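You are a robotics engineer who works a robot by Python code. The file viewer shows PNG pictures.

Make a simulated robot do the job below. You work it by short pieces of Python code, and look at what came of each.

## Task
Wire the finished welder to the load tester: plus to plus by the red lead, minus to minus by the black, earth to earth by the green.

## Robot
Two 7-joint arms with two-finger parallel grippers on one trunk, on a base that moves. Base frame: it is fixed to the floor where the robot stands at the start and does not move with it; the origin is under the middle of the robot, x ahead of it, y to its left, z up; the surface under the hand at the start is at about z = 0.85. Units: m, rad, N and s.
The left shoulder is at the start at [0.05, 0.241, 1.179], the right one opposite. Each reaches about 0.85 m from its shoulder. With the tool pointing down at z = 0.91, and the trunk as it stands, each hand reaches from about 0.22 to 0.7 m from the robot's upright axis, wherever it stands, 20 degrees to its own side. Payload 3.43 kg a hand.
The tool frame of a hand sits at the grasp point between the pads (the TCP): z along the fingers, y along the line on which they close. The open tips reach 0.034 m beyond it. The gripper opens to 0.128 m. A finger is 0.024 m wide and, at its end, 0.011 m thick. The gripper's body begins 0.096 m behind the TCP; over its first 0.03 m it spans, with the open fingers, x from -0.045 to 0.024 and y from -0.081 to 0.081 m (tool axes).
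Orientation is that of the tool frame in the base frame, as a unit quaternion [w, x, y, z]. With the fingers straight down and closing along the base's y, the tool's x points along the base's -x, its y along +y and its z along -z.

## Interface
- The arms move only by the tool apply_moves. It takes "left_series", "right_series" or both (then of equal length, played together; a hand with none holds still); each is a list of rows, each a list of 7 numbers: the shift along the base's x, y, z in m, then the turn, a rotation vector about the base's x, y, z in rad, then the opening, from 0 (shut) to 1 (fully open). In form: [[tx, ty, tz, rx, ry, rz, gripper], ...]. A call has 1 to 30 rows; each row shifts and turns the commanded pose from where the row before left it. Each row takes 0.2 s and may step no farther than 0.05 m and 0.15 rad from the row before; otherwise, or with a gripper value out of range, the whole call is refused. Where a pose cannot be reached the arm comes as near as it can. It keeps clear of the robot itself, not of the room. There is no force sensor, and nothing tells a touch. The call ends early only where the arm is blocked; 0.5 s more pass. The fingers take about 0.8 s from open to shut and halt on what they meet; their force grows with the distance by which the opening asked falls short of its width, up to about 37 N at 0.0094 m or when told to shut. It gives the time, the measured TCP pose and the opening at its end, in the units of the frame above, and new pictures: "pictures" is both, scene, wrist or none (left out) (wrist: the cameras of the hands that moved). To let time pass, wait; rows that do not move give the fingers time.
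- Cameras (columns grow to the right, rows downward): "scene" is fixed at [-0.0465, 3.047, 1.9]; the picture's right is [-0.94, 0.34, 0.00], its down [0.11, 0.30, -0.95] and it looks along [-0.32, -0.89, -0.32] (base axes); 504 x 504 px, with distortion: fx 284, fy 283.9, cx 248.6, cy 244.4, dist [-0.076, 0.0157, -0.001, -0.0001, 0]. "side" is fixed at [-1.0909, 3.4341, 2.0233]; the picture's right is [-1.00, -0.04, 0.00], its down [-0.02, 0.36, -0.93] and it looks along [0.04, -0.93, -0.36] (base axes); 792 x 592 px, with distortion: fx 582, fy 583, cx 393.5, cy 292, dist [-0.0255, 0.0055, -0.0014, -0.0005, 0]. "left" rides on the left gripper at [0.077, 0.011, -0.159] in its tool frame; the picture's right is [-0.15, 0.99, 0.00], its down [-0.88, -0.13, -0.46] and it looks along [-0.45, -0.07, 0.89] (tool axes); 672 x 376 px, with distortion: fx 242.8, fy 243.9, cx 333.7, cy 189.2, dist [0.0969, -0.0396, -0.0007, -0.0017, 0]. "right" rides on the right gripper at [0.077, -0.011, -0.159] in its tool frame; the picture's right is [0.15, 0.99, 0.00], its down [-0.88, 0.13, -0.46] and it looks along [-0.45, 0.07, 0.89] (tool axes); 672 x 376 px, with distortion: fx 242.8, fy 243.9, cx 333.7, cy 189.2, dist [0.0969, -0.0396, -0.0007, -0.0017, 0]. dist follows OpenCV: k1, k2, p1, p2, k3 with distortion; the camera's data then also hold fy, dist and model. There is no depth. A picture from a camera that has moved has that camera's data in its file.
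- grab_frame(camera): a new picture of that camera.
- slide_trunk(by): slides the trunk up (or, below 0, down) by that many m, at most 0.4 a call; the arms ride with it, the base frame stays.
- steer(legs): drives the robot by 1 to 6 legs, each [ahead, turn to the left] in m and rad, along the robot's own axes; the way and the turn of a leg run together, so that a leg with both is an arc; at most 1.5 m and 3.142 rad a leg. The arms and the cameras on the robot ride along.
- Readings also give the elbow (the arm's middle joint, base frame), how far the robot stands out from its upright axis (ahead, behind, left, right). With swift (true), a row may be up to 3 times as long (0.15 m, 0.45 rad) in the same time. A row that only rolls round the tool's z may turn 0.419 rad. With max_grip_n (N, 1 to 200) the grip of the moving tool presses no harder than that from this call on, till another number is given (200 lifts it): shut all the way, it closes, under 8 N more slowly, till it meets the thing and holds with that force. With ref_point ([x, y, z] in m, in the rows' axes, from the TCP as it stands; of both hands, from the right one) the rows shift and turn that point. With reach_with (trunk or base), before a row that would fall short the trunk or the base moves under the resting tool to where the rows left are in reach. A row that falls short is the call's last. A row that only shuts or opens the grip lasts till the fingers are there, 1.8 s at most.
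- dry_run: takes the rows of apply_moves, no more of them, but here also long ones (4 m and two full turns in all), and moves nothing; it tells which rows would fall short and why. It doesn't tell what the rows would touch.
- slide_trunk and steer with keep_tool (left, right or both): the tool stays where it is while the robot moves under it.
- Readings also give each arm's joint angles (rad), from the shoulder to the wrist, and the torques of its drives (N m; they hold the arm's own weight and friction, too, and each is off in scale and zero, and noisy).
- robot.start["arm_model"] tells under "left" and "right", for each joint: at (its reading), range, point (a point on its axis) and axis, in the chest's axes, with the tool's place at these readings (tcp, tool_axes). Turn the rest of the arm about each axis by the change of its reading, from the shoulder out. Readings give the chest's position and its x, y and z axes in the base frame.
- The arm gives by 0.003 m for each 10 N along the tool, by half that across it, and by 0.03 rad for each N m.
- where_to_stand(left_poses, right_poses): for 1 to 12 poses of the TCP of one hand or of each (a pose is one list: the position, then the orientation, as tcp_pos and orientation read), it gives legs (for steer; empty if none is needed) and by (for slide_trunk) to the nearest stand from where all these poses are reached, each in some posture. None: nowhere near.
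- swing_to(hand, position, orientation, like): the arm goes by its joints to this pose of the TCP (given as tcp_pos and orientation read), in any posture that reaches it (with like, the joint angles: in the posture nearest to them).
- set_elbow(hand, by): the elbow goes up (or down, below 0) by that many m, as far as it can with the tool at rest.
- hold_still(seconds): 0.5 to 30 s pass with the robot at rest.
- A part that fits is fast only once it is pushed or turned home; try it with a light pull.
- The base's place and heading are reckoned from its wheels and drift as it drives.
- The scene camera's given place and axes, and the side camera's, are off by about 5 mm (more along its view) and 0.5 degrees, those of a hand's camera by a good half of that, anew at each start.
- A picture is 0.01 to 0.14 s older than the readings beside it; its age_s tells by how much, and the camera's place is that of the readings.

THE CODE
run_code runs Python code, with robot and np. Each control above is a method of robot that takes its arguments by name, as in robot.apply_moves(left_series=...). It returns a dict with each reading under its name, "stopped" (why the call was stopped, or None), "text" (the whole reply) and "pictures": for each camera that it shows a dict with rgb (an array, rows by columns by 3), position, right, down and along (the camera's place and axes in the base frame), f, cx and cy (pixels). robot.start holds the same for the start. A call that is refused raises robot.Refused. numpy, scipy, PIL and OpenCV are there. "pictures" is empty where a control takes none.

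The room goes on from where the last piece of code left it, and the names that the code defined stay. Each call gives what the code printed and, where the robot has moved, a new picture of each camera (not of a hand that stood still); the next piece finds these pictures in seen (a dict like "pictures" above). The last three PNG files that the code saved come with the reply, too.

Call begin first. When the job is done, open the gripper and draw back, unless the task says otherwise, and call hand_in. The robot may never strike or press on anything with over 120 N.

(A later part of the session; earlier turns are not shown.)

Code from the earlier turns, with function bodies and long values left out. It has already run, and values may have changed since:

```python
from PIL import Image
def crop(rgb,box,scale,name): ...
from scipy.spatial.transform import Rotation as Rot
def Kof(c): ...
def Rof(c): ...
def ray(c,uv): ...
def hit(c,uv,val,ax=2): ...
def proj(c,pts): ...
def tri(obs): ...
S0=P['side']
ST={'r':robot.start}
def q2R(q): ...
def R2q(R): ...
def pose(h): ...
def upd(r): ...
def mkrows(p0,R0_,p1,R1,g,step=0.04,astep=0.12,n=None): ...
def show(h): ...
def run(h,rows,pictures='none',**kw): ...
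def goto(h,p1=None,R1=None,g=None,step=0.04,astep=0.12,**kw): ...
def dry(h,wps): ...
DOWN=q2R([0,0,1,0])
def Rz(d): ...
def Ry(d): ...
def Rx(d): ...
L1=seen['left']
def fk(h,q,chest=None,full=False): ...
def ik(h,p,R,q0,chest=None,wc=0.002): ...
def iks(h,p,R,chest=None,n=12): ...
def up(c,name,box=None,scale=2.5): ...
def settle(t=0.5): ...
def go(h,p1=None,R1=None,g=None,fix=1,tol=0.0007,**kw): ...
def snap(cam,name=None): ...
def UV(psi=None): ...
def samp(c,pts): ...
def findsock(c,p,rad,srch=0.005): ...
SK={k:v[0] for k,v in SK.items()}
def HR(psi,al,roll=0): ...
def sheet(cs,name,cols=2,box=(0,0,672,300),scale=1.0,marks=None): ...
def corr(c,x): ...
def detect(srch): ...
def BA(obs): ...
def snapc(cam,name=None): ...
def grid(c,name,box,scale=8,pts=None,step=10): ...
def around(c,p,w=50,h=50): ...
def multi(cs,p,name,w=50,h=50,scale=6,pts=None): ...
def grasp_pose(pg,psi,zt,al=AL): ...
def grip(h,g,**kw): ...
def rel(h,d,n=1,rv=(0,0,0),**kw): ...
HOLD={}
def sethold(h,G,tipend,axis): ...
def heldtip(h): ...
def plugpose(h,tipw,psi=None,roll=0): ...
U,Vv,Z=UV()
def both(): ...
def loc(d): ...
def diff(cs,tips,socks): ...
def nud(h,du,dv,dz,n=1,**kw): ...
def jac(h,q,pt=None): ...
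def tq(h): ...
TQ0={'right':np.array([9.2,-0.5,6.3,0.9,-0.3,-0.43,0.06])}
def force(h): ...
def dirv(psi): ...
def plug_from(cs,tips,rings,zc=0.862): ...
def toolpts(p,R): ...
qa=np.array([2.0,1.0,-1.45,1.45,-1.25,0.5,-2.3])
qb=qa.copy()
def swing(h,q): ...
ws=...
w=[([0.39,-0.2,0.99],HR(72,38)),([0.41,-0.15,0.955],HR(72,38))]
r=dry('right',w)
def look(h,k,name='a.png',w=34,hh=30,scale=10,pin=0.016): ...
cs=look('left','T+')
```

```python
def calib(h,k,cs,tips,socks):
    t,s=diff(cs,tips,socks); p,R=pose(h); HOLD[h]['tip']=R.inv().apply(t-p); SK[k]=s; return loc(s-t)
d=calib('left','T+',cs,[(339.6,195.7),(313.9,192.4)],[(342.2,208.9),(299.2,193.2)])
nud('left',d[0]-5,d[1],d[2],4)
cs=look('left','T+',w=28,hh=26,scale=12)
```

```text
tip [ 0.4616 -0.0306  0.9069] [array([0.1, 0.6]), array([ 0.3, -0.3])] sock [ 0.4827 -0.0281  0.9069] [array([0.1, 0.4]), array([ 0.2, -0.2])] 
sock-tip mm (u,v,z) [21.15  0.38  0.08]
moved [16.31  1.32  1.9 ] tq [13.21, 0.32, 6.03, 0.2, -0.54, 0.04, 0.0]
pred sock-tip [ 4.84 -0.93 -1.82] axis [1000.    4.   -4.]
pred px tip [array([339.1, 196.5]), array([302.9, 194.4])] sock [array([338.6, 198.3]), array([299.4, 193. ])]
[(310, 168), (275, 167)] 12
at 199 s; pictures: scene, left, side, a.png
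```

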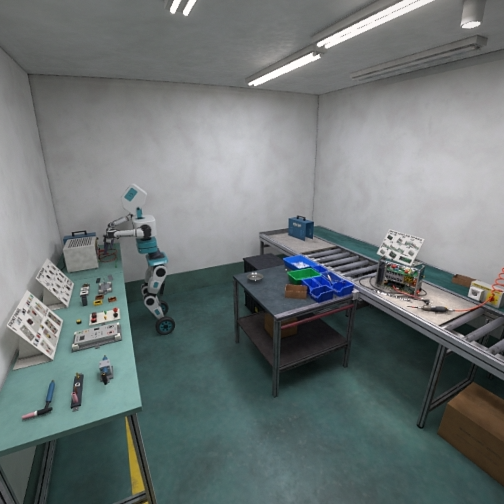

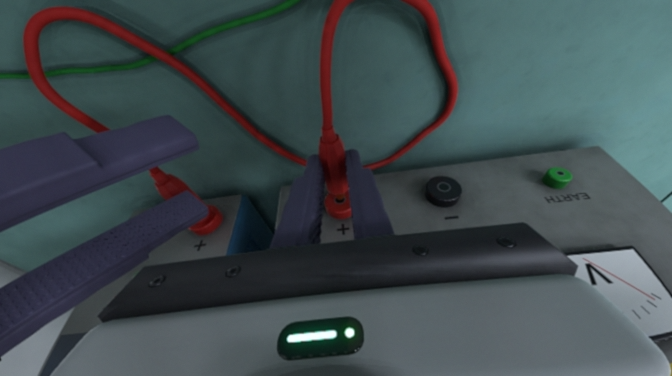

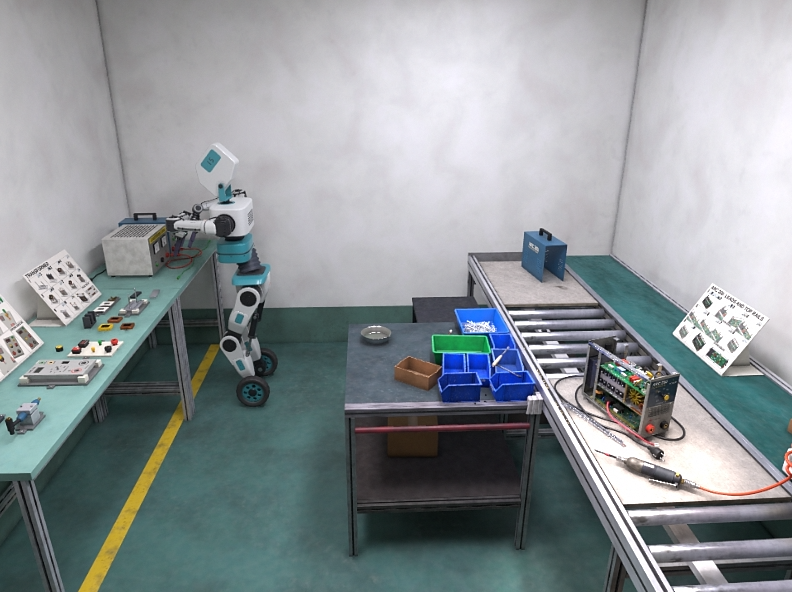

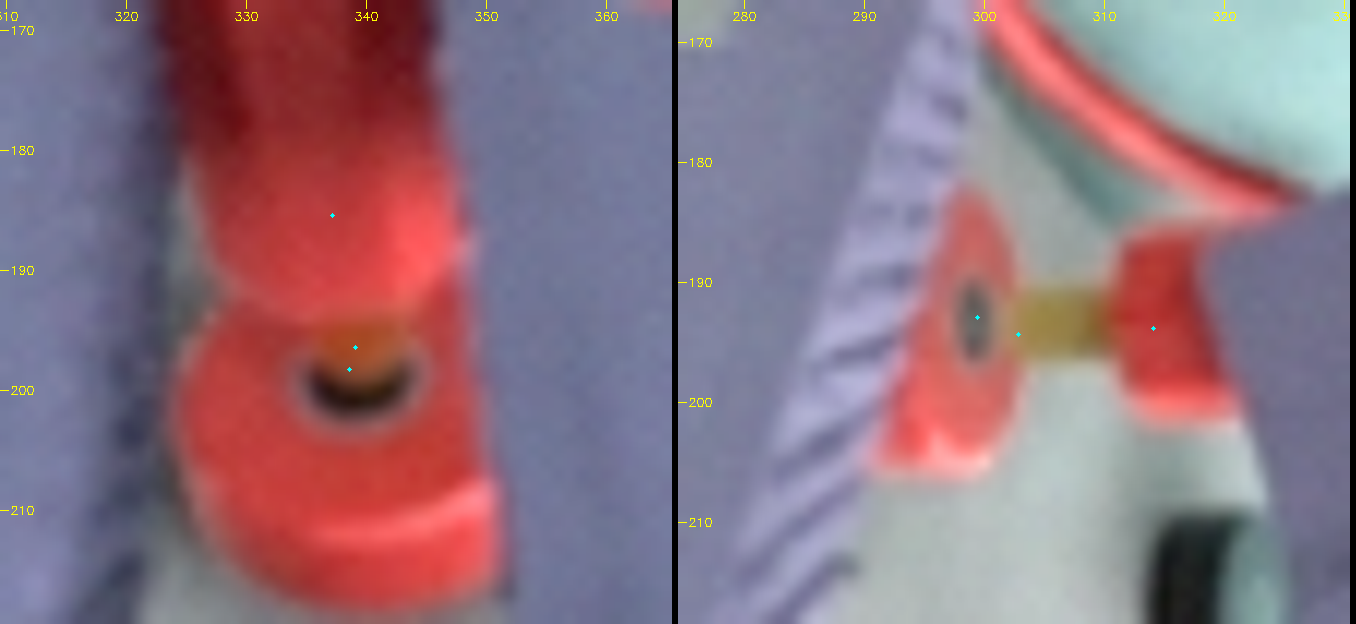

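```python
d=calib('left','T+',cs,[(339.6,195.7),(303.0,193.7)],[(339.4,198.5),(299.2,193.2)])
nud('left',2,d[1],d[2],1)
TQ0['left']=tq('left')
def push(h,k,steps,fmax=22,name='a.png',pin=0.016,stopdepth=None,scale=8):
    o='right' if h=='left' else 'left'; ims=[]
    for du in steps:
        nud(h,du,0,0,2); tp,a=heldtip(h); F=force(h); dd=loc(SK[k]-tp); print('   sock-tip',dd.round(2),'axis',loc(a).round(0),'F',F)
        c=snapc(o); ims.append(grid(c,None,around(c,SK[k],20,18),scale))
        if F[0]>fmax or F[0]<-4.5: break
    while len(ims)%4: ims.append(ims[0]*0)
    Image.fromarray(np.vstack([np.hstack(ims[i:i+4]) for i in range(0,len(ims),4)])).save(name)
push('left','T+',[4,4,4],fmax=10)
```

```text
tip [ 0.4779 -0.0271  0.9076] [array([-0. , -0.1]), array([-0.,  0.])] sock [ 0.4832 -0.0273  0.9068] [array([0., 0.]), array([ 0., -0.])] 
sock-tip mm (u,v,z) [ 5.23 -0.69 -0.73]
moved [ 2.1  -2.12 -0.5 ] tq [13.21, 1.14, 6.03, 0.01, -0.56, 0.0, -0.01]
moved [3.71 0.94 1.4 ] tq [12.8, 0.22, 5.88, 0.03, -0.58, 0.04, 0.0]
   sock-tip [-0.58  0.48 -1.63] axis [1000.    4.   -4.] F [-0.2 -0.3 -0.2]
moved [2.82 0.03 0.5 ] tq [14.02, 1.08, 5.83, -0.6, -1.16, 0.1, -0.01]
   sock-tip [-3.29  0.54 -1.91] axis [1000.    2.   -8.] F [ 1.9 -0.5  0.6]
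moved [ 5.12 -0.   -0.8 ] tq [14.27, 1.76, 5.91, -1.02, -1.5, 0.23, -0.06]
   sock-tip [-8.36  0.54 -1.01] axis [1000.    2.  -10.] F [ 3.6 -0.9  0.2]
at 204 s; pictures: scene, left, side, a.png
```

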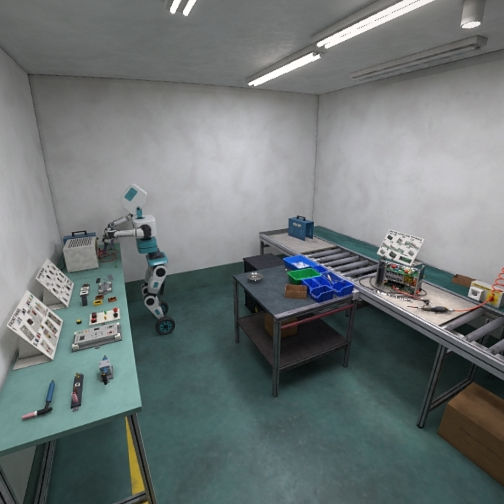

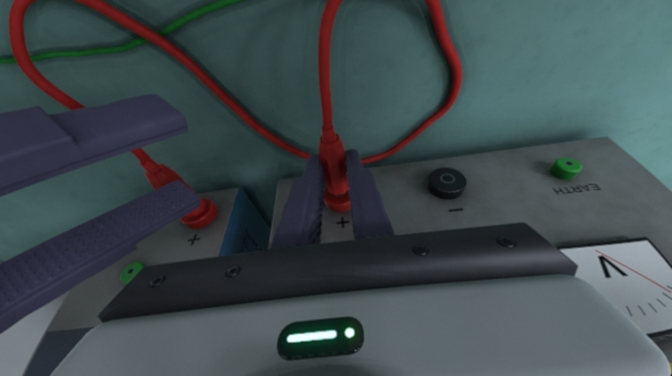

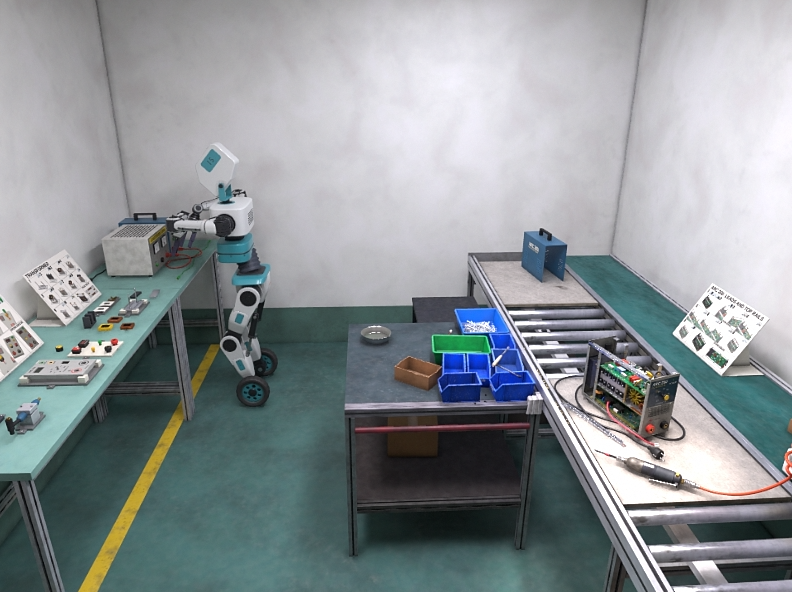

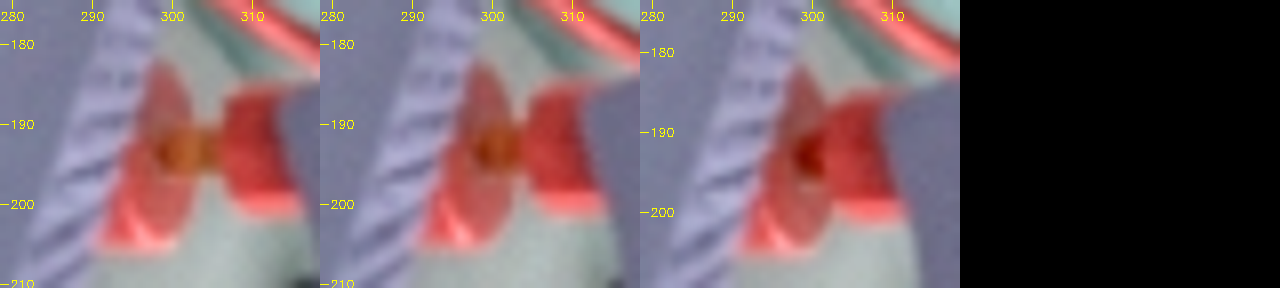

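```python
push('left','T+',[4,4,3,3,3,3,3],fmax=19)
```

```text
moved [ 1.21 -1.02  0.3 ] tq [15.0, 2.3, 5.66, -1.61, -2.05, 0.38, -0.06]
   sock-tip [-9.52  1.56 -1.21] axis [1000.    2.  -12.] F [ 5.8 -1.4  0.2]
moved [1.13 1.3  0.4 ] tq [15.14, 3.71, 5.06, -2.33, -2.75, 0.74, -0.09]
   sock-tip [-10.6    0.19  -1.51] axis [1000.    2.  -14.] F [ 9.9 -2.5 -2. ]
moved [ 1.59 -0.16 -0.7 ] tq [16.01, 4.63, 4.95, -3.39, -3.69, 1.2, -0.12]
   sock-tip [-12.03   0.41  -0.49] axis [1000.    2.  -20.] F [14.1 -4.  -2.7]
moved [ 3.82 -0.98  0.  ] tq [15.75, 4.09, 5.21, -2.98, -3.33, 1.33, -0.13]
   sock-tip [-15.91   1.23  -0.61] axis [1000.    4.  -18.] F [12.8 -4.2 -2.6]
moved [0.21 0.08 0.2 ] tq [17.66, 4.94, 5.87, -4.3, -4.4, 1.6, -0.06]
   sock-tip [-16.01   1.26  -0.6 ] axis [1000.    1.  -22.] F [16.1 -4.9 -0.5]
moved [ 0.2  -0.02  0.  ] tq [18.46, 6.96, 5.04, -5.86, -5.56, 2.04, -0.11]
   sock-tip [-16.16   1.2   -0.5 ] axis [1000.    1.  -24.] F [22.2 -6.1 -2.8]
at 211 s; pictures: scene, left, side, a.png
```

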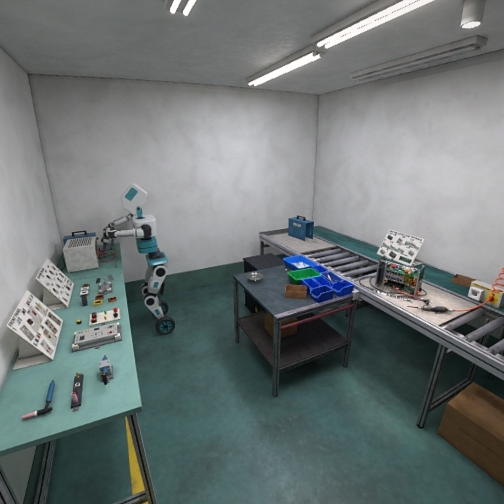

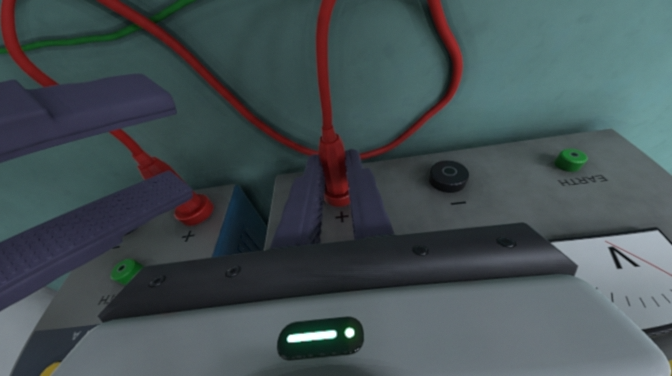

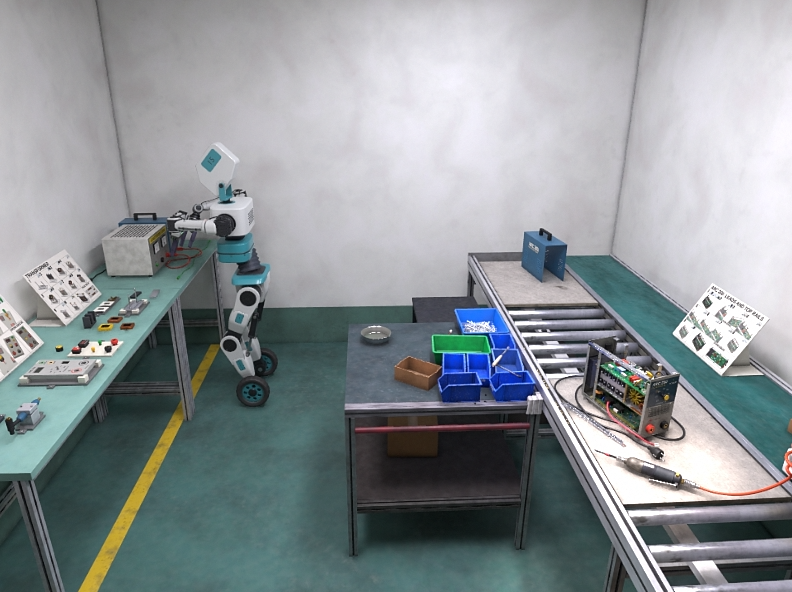

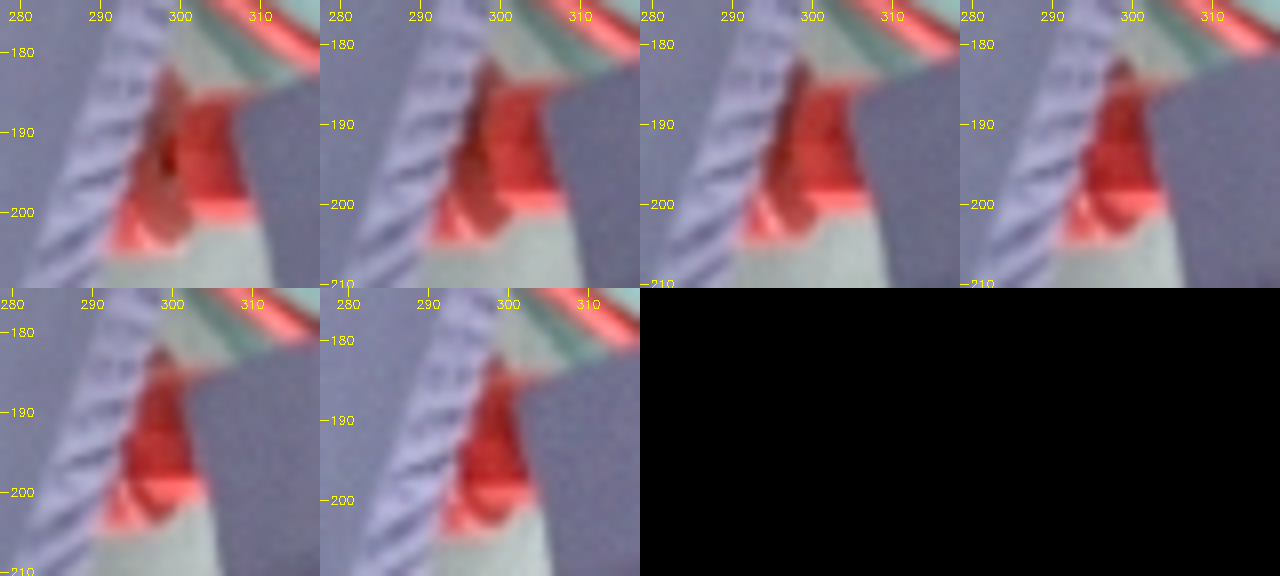

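```python
push('left','T+',[-9,-4,-3,-2,-1],fmax=99,name='b.png')
def release(h,g=0.36,up=0.07):
    F=force(h)[0]; nud(h,float(np.clip((7-F)/1.7,0,10)),0,0,2); F=force(h)[0]; print('F',F); nud(h,-F/1.7,0,0,1); print('F',force(h))
    grip(h,g); p,R=pose(h); z=R.as_matrix()[:,2]; go(h,p-up*z,R,step=0.015,fix=0)
release('left')
c=snapc('right'); grid(c,'a.png',(270,160,380,230),10)
```

```text
moved [-0.41 -0.06 -0.6 ] tq [15.25, 2.06, 5.92, -1.35, -2.21, 0.93, -0.05]
   sock-tip [-16.06   1.31  -0.51] axis [1000.    4.  -12.] F [ 6.7 -3.1  0. ]
moved [ 0.05 -0.51  0.3 ] tq [14.42, 0.93, 6.08, -0.23, -1.18, 0.42, -0.07]
   sock-tip [-16.22   1.75  -1.02] axis [1000.    4.   -8.] F [ 1.9 -1.5  1. ]
moved [-0.28  0.23 -0.4 ] tq [12.28, -1.63, 6.14, 1.89, 0.69, -0.18, 0.0]
   sock-tip [-16.2    1.6   -1.14] axis [1000.    4.    2.] F [-6.2  0.5  1.5]
moved [ 0.39 -0.14  0.7 ] tq [15.05, 2.22, 5.85, -1.68, -2.2, 0.78, -0.07]
F 6.8
moved [-0.19  0.12 -0.4 ] tq [13.78, 0.89, 6.11, 0.38, -0.58, 0.02, -0.02]
F [-0.6 -0.   1.2]
left opening 0.0461
at 220 s; pictures: scene, left, side, b.png, a.png
```

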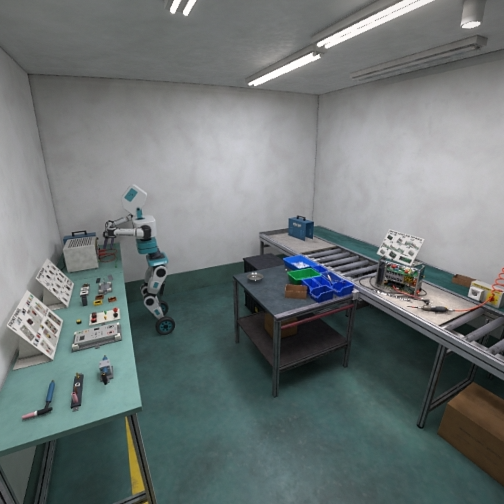

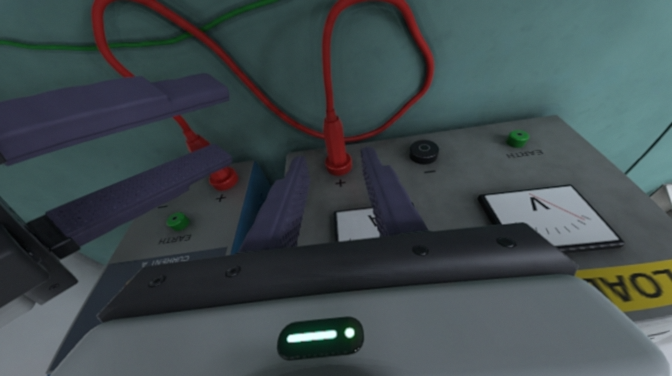

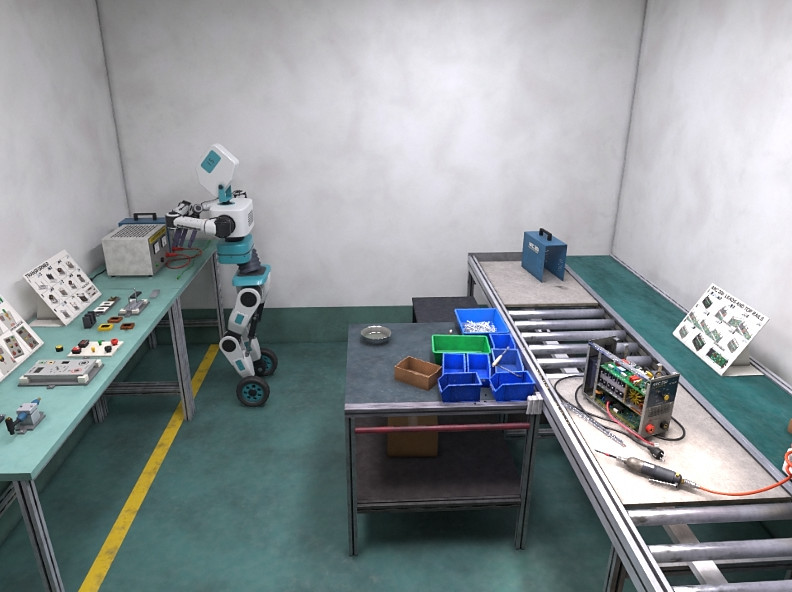

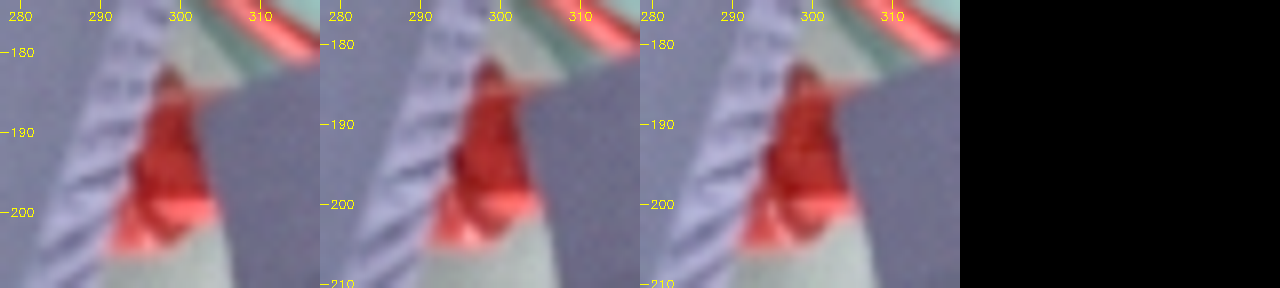

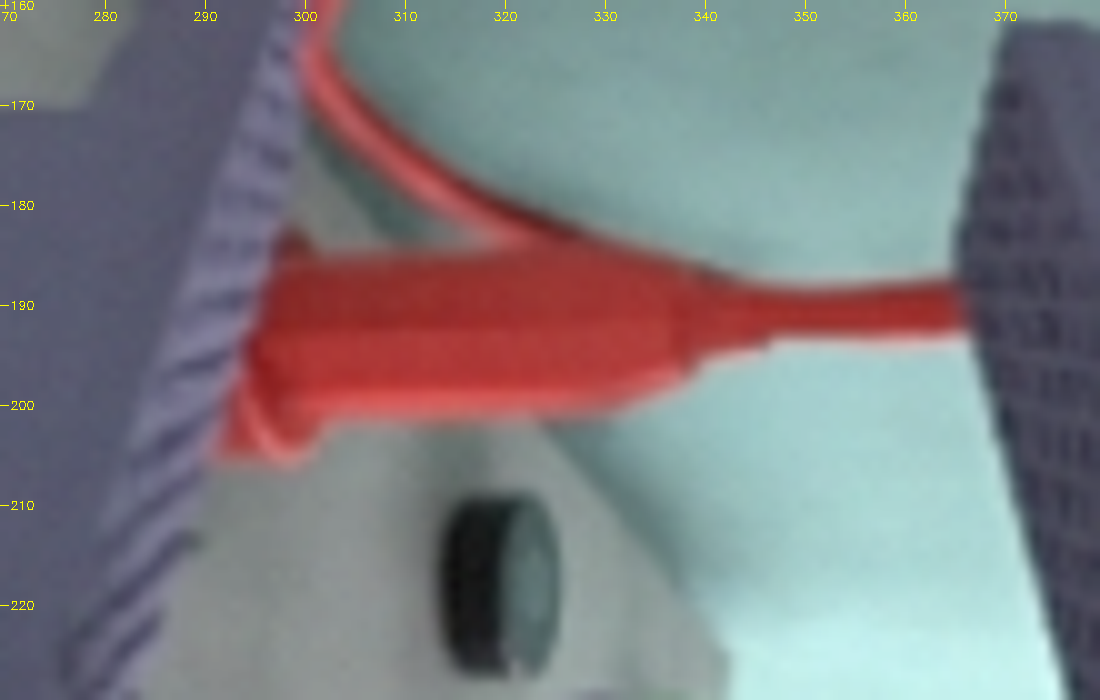

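```python
go('right',[0.39,-0.22,1.03],HR(50,30),fix=0); go('right',[0.33,-0.22,1.15],HR(15,15),fix=0)
go('left',[0.37,0.05,1.08],HR(5,15),fix=0); go('left',[0.36,0.36,1.15],HR(-20,15),fix=0); show('left'); show('right')
Sd=robot.grab_frame(camera='side')['pictures']['side']
grid(Sd,'a.png',(160,190,300,410),5)
cL=snapc('left')
def ch(x,y,hd,z=1.179): return (np.array([x,y,z]),Rz(np.degrees(hd)).as_matrix())
Rb=Rz(5.6)*Ry(-15)*Rz(-90)*Ry(-8)*DOWN
print(Rb.as_matrix())
for c_ in [ch(0.043,0.049,-0.35),ch(0.06,0.045,-0.35),ch(0.06,0.045,-0.35,1.13)]:
    iks('left',[0.795,0.35,0.887],Rb,c_,n=6)
```

```text
left t 228.3 p [0.3606 0.3616 1.1524] x [-0.906  0.334 -0.261] z [ 0.246 -0.086 -0.965] open 0.0461 q [1.813, 1.005, -1.175, 1.965, 1.798, -1.845, 0.571] elb [0.1403, 0.5913, 1.2334]
right t 228.3 p [ 0.3322 -0.2196  1.1494] x [-0.931 -0.251 -0.264] z [ 0.255  0.07  -0.965] open 0.0572 q [2.29, 1.398, -1.567, 2.197, 1.943, -1.852, 0.709] elb [0.1262, -0.4542, 1.2273]
[[-0.0608  0.9613  0.2687]
 [ 0.9891  0.0943 -0.1135]
 [-0.1344  0.2588 -0.9565]]
left [ 1.37  0.96 -1.43  0.82 -1.58  1.18  1.85] margin 0.79 elbow [0.435 0.42  1.143]
left [ 1.33  0.16  1.33  0.82 -0.96 -1.44 -2.1 ] margin 0.56 elbow [0.473 0.223 1.11 ]
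left [ 1.35  1.04 -1.41  0.96 -1.6   1.18  1.91] margin 0.83 elbow [0.438 0.437 1.143]
left [ 1.34  0.1   1.4   0.96 -1.01 -1.46 -2.19] margin 0.50 elbow [0.488 0.2   1.112]
left [-1.15  2.38  0.22  0.97 -0.44  0.75  1.6 ] margin 0.00 elbow [0.465 0.377 1.254]
left [ 1.47  1.06 -1.46  0.99 -1.59  1.27  1.93] margin 0.74 elbow [0.438 0.441 1.115]
left [ 1.52  0.09  1.54  0.99 -1.24 -1.45 -2.23] margin 0.49 elbow [0.494 0.193 1.114]
left [-1.06  2.3   0.37  0.99 -0.69  0.88  1.73] margin 0.09 elbow [0.45  0.399 1.218]
at 228 s; pictures: scene, right, left, side, a.png
```

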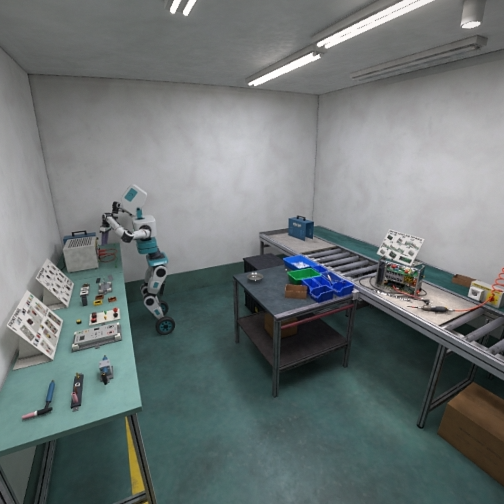

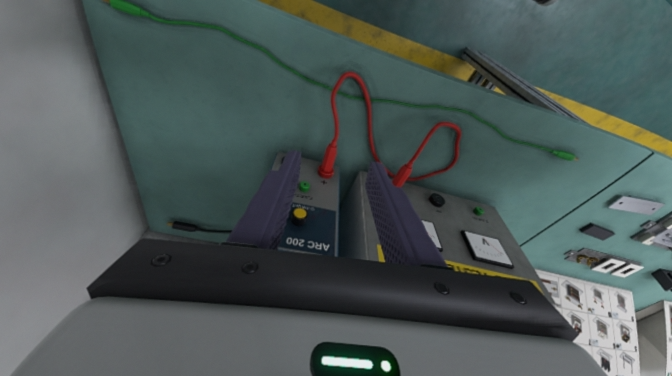

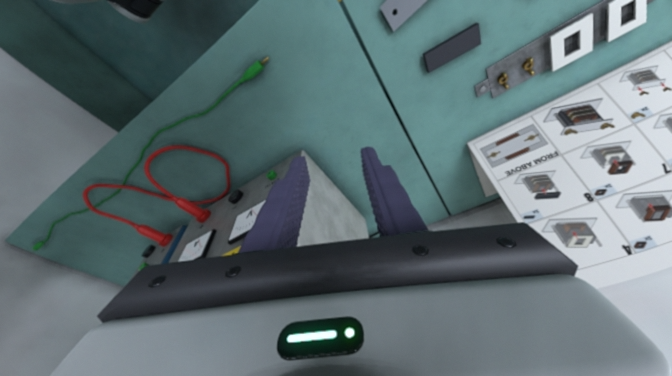

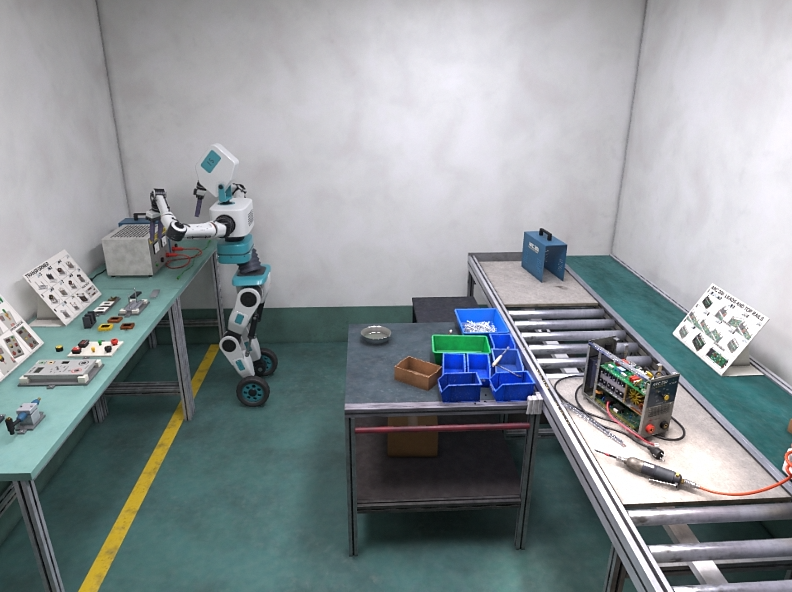

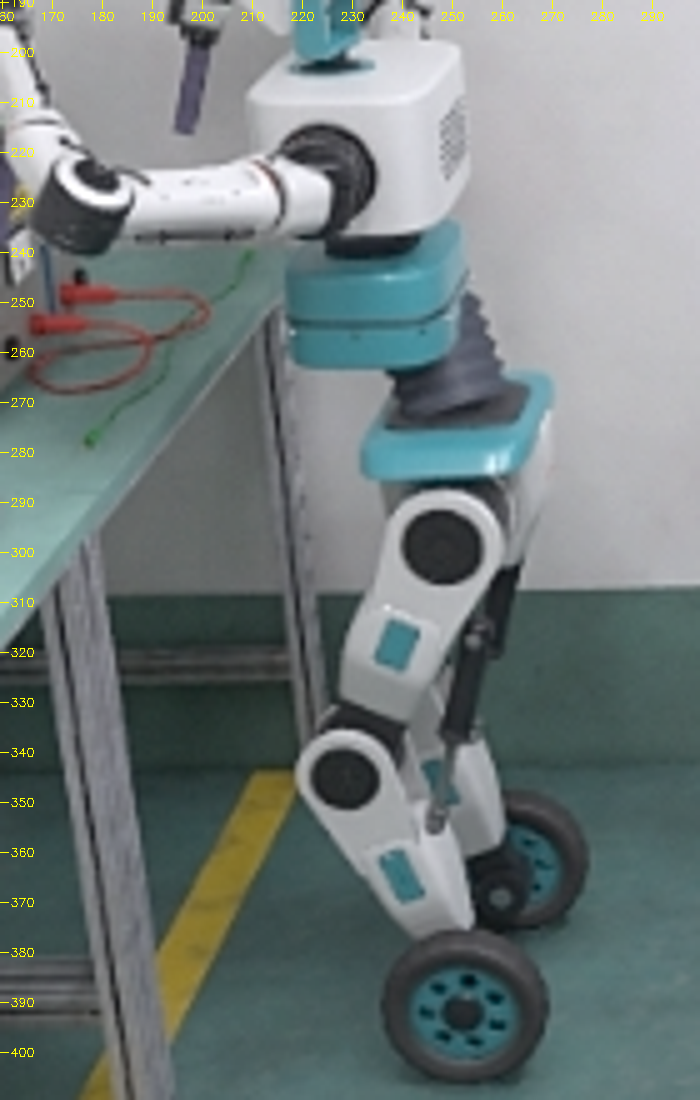

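```python
r=dry('left',[([0.31,0.54,1.20],HR(-25,15))])
go('left',[0.31,0.54,1.20],HR(-25,15),fix=0); show('left')
r=upd(robot.steer(legs=[[0,-0.45],[0.09,0]])); settle(); print(ST['r']['text'])
```

```text
every row is in reach
left t 230.4 p [0.3116 0.5396 1.2003] x [-0.877  0.407 -0.255] z [ 0.229 -0.112 -0.967] open 0.0461 q [2.136, 1.337, -1.391, 1.676, 1.857, -2.018, -0.073] elb [0.037, 0.6235, 1.232]
time: 233.6
left_tcp_pos: [0.5575, 0.3181, 1.201]
left_orientation: [0.117, 0.422, 0.897, -0.057]
left_opening: 0.0461
left_joint angles: [2.136, 1.339, -1.389, 1.677, 1.857, -2.019, -0.073]
left_joint torques: [7.5, -5.08, 5.03, -0.58, -0.12, 0.24, -0.05]
left_elbow: [0.3475, 0.51, 1.232]
right_tcp_pos: [0.2506, -0.3782, 1.1492]
right_orientation: [0.133, 0.091, 0.987, -0.012]
right_opening: 0.0572
right_joint angles: [2.292, 1.395, -1.564, 2.194, 1.946, -1.855, 0.707]
right_joint torques: [5.24, -6.04, 4.58, -2.11, -0.13, 0.11, 0.08]
right_elbow: [-0.0346, -0.4973, 1.229]
trunk travel left (down, up): [-0.35, 0.051]
robot x, y, heading: [0.0438, 0.0473, -0.345]
stands out: [0.421, 0.28, 0.596, 0.605]
chest position: [0.0481, 0.047, 1.1795]
chest axes: [[0.9409, -0.3387, 0.0001], [0.3387, 0.9409, 0.0], [-0.0001, 0.0, 1.0]]
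at 234 s; pictures: scene, right, left, side
```

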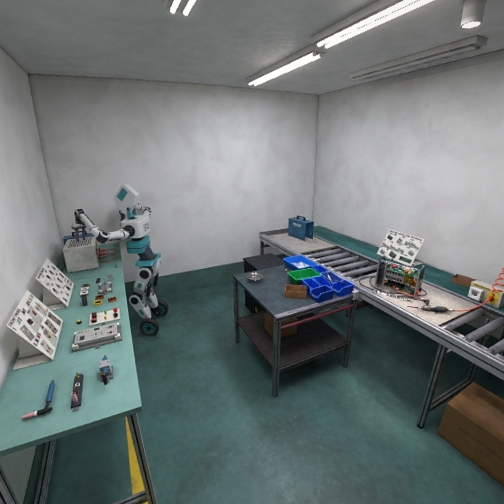

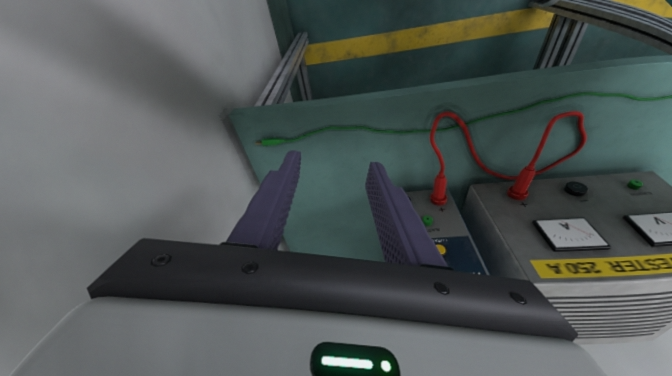

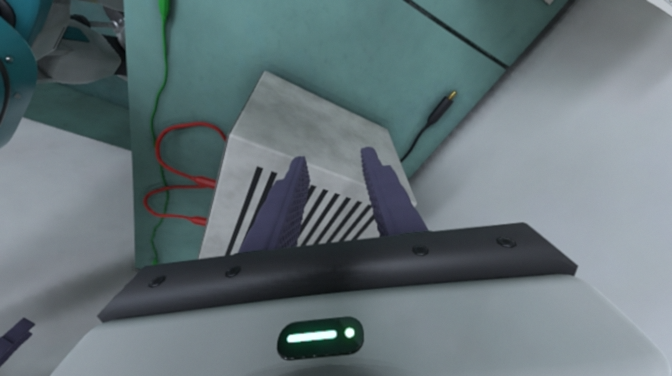

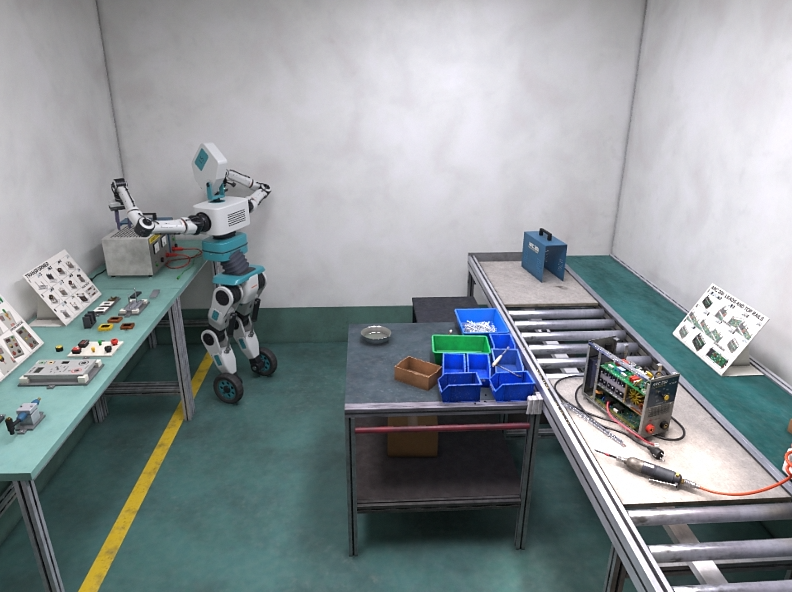

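```python
cA=snapc('left')
print('tip',hit(cA,(456,91),0.862),'ring',hit(cA,(431,120),0.862))
print('wall',hit(cA,(509,68),0.851),hit(cA,(411,179),0.851),'tester back bottom',hit(cA,(388,130),0.86),'front',hit(cA,(264,70),0.86))
print('board bottom',hit(cL,(468,143),0.851),'top',tri([(L1,(498,176)),(S0,(64.5,249.5))]))
print('tester top corner',tri([(L1,(295,168)),(S0,(102,239.5))]))
w=[([0.66,0.38,1.13],Rb),([0.75,0.365,0.97],Rb)]
r=dry('left',w)
for p,R in w+[([0.795,0.35,0.887],Rb)]: print(toolpts(np.array(p),R))
```

```text
tip [0.8024 0.3913 0.862 ] ring [0.8059 0.3258 0.862 ]
wall [0.8605 0.4674 0.851 ] [0.8922 0.1819 0.851 ] tester back bottom [0.7436 0.2622 0.86  ] front [0.4732 0.2364 0.86  ]
board bottom [0.6387 0.5462 0.851 ] top (array([0.7859, 0.5474, 1.1217]), [array([2. , 6.5]), array([1.3, 1.4])])
tester top corner (array([0.729 , 0.2678, 1.1015]), [array([2.1, 5.1]), array([1.2, 0.8])])
every row is in reach
{'camA': array([0.589, 0.496, 1.274]), 'camB': array([0.637, 0.501, 1.287]), 'bodyA': array([0.707, 0.424, 1.253]), 'bodyB': array([0.551, 0.409, 1.211]), 'wrist': array([0.596, 0.407, 1.357])}
{'camA': array([0.679, 0.481, 1.114]), 'camB': array([0.727, 0.486, 1.127]), 'bodyA': array([0.797, 0.409, 1.093]), 'bodyB': array([0.641, 0.394, 1.051]), 'wrist': array([0.686, 0.392, 1.197])}
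{'camA': array([0.724, 0.466, 1.031]), 'camB': array([0.772, 0.471, 1.044]), 'bodyA': array([0.842, 0.394, 1.01 ]), 'bodyB': array([0.686, 0.379, 0.968]), 'wrist': array([0.731, 0.377, 1.114])}
at 234 s; pictures: scene, side
```

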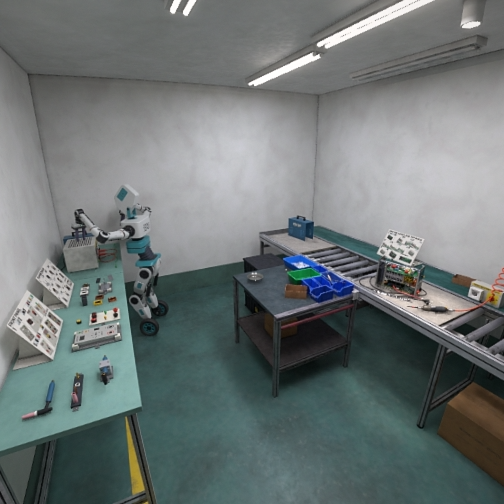

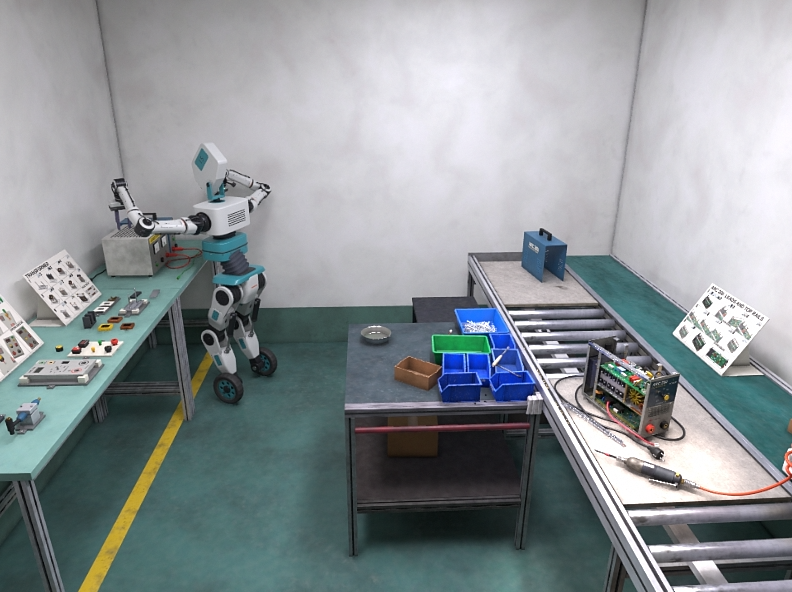

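```python
go('left',*w[0],g=0.30,fix=0); cB=snapc('left')
go('left',*w[1],step=0.025,fix=0); show('left'); cC=snapc('left')
multi([cB,cC],[0.804,0.36,0.862],'a.png',45,45,8)
```

```text
left t 238.6 p [0.7512 0.3648 0.9708] x [-0.068  0.989 -0.133] z [ 0.267 -0.11  -0.957] open 0.0382 q [1.669, 1.18, -1.641, 1.183, 1.611, -1.311, -1.14] elb [0.402, 0.4716, 1.1909]
[(325, 55), (307, 82)] 8
at 239 s; pictures: scene, left, side, a.png
```

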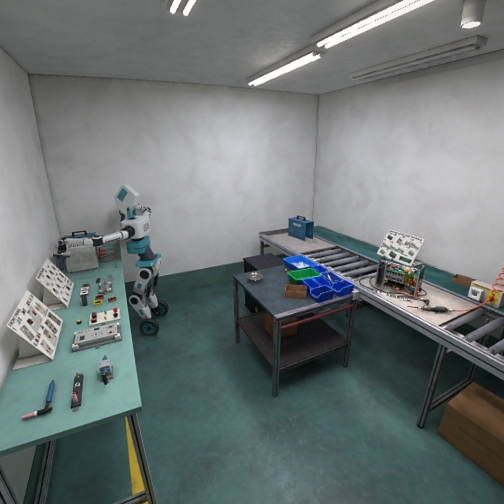

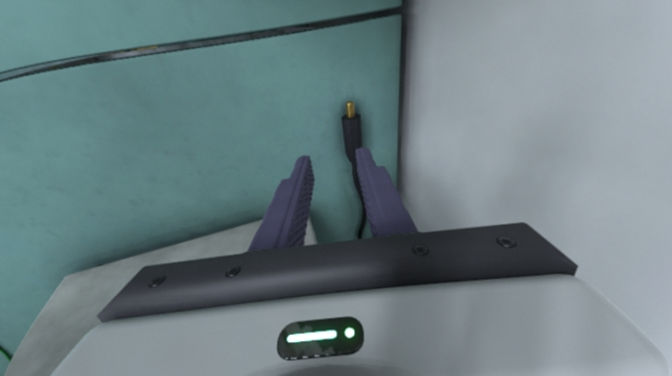

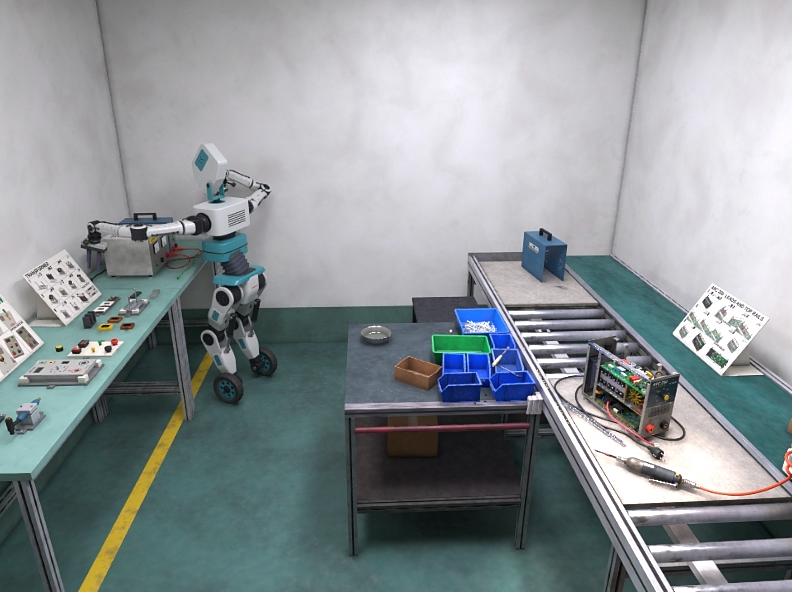

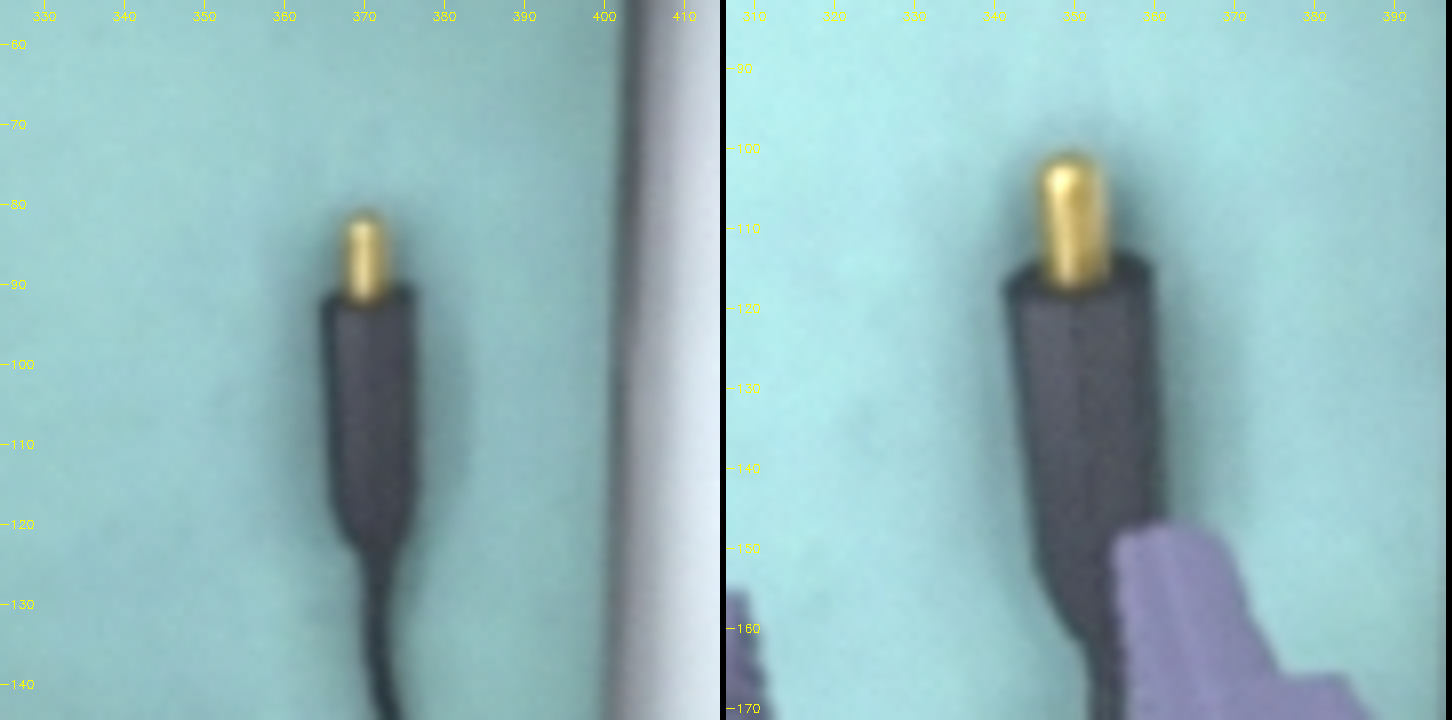

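```python
te,bk,ax,psi=plug_from([cB,cC],[(370.1,81.3),(349.3,101.5)],[(371.4,122),(353.6,158)])
print('wall',hit(cC,(401,100),0.851),hit(cC,(406,100),0.845))
pg=bk+ax*0.030
Rb2=Rz(psi-90)*Ry(-11)*Rz(-90)*Ry(-4)*DOWN; z=Rb2.as_matrix()[:,2]
pt=pg-z*((0.8895-0.862)/-z[2]); print(pt,toolpts(pt,Rb2))
r=dry('left',[(pt-0.04*z,Rb2),(pt,Rb2)])
if 'every row' in r['text']:
    go('left',pt-0.04*z,Rb2,g=0.27,step=0.015); cD=snapc('left'); show('left'); print(tq('left'))
    grid(cD,'a.png',(280,90,400,210),8,pts=[te,bk,pg])
```

```text
tri [0.7944 0.3937 0.8796] [array([0.1, 0.2]), array([-0.2, -0.3])] [0.8043 0.3239 0.8683] [array([-0.2, -0.1]), array([0.3, 0.2])]
plane [0.8013 0.3897 0.862 ] [0.8069 0.3211 0.862 ] len 0.0688634772544551 psi 94.68219805783983
wall [0.8695 0.3804 0.851 ] [0.8798 0.3779 0.845 ]
[0.799  0.3525 0.8895] {'camA': array([0.739, 0.46 , 1.045]), 'camB': array([0.788, 0.464, 1.055]), 'bodyA': array([0.855, 0.389, 1.011]), 'bodyB': array([0.697, 0.376, 0.98 ]), 'wrist': array([0.753, 0.365, 1.122])}
every row is in reach
left t 241.3 p [0.7907 0.3552 0.9281] x [-0.065  0.995 -0.072] z [ 0.202 -0.057 -0.978] open 0.0343 q [1.569, 0.929, -1.642, 0.792, 1.635, -1.307, -1.292] elb [0.4495, 0.4119, 1.1726]
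[14.45  1.2   4.67  0.1  -0.13  0.2  -0.03]
at 241 s; pictures: scene, left, side, a.png
```

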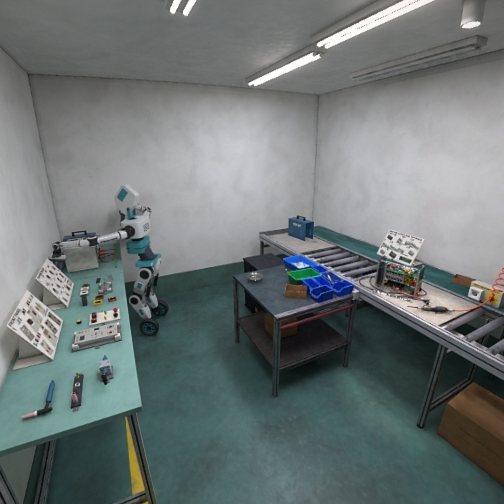

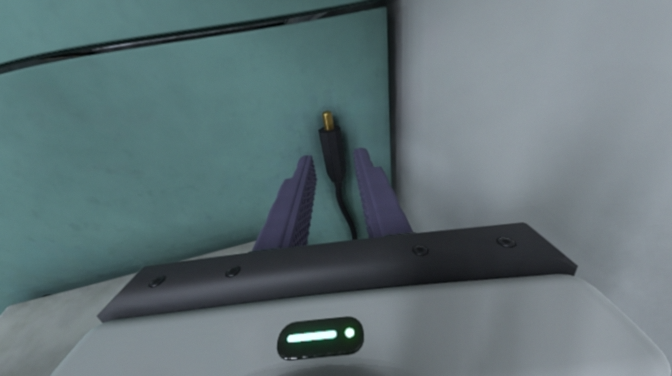

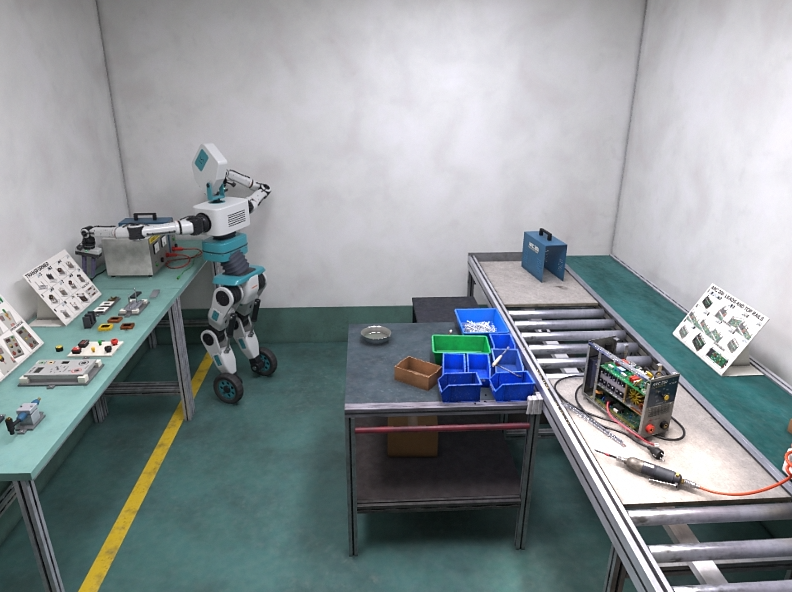

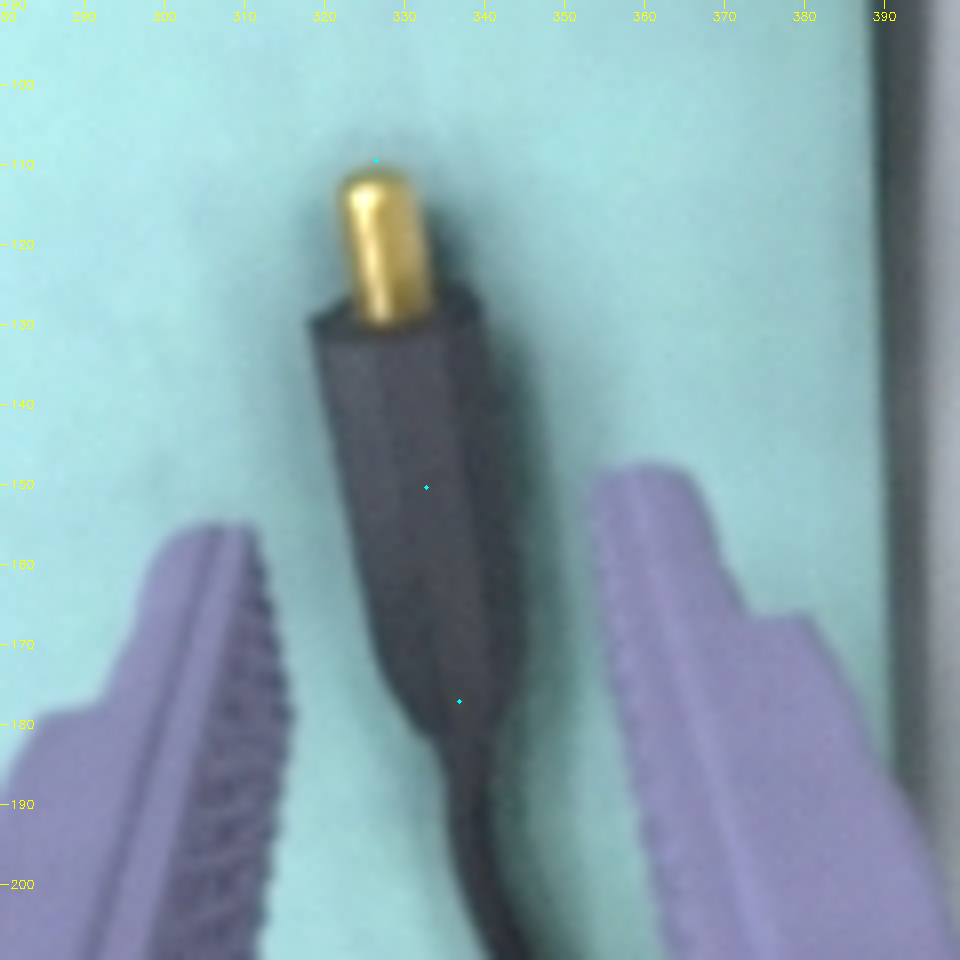

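```python
go('left',pt,Rb2,step=0.008,fix=1); show('left'); print(tq('left'))
grip('left',0.2); grip('left',0.0); G0=pose('left'); c1=snapc('left')
sethold('left',G0,te,ax)
rel('left',[-0.012,0.01,0.05],5); c2=snapc('left'); show('left')
Image.fromarray(np.hstack([grid(c,None,(290,110,380,220),6) for c in (c1,c2)])).save('a.png')
def RB(roll,yaw=0): return Rz(5+yaw)*Ry(-roll)*Rz(-90)*Ry(-4)*DOWN
lift=[([0.78,0.39,1.03],RB(15)),([0.78,0.44,1.2],RB(35)),([0.76,0.46,1.38],RB(60)),([0.68,0.45,1.55],RB(80))]
r=dry('left',lift)
```

```text
left t 244.1 p [0.7997 0.3521 0.8894] x [-0.076  0.995 -0.067] z [ 0.194 -0.051 -0.98 ] open 0.0343 q [1.482, 0.852, -1.62, 0.66, 1.651, -1.253, -1.342] elb [0.4581, 0.3904, 1.1542]
[14.92  1.79  3.9  -0.12 -0.13  0.2  -0.04]
left opening 0.0254
left opening 0.0201
left t 248.5 p [0.7879 0.3621 0.9396] x [-0.076  0.995 -0.066] z [ 0.195 -0.05  -0.98 ] open 0.0201 q [1.627, 0.949, -1.702, 0.813, 1.663, -1.326, -1.285] elb [0.4428, 0.4137, 1.1833]
every row is in reach
at 249 s; pictures: scene, left, side, a.png
```

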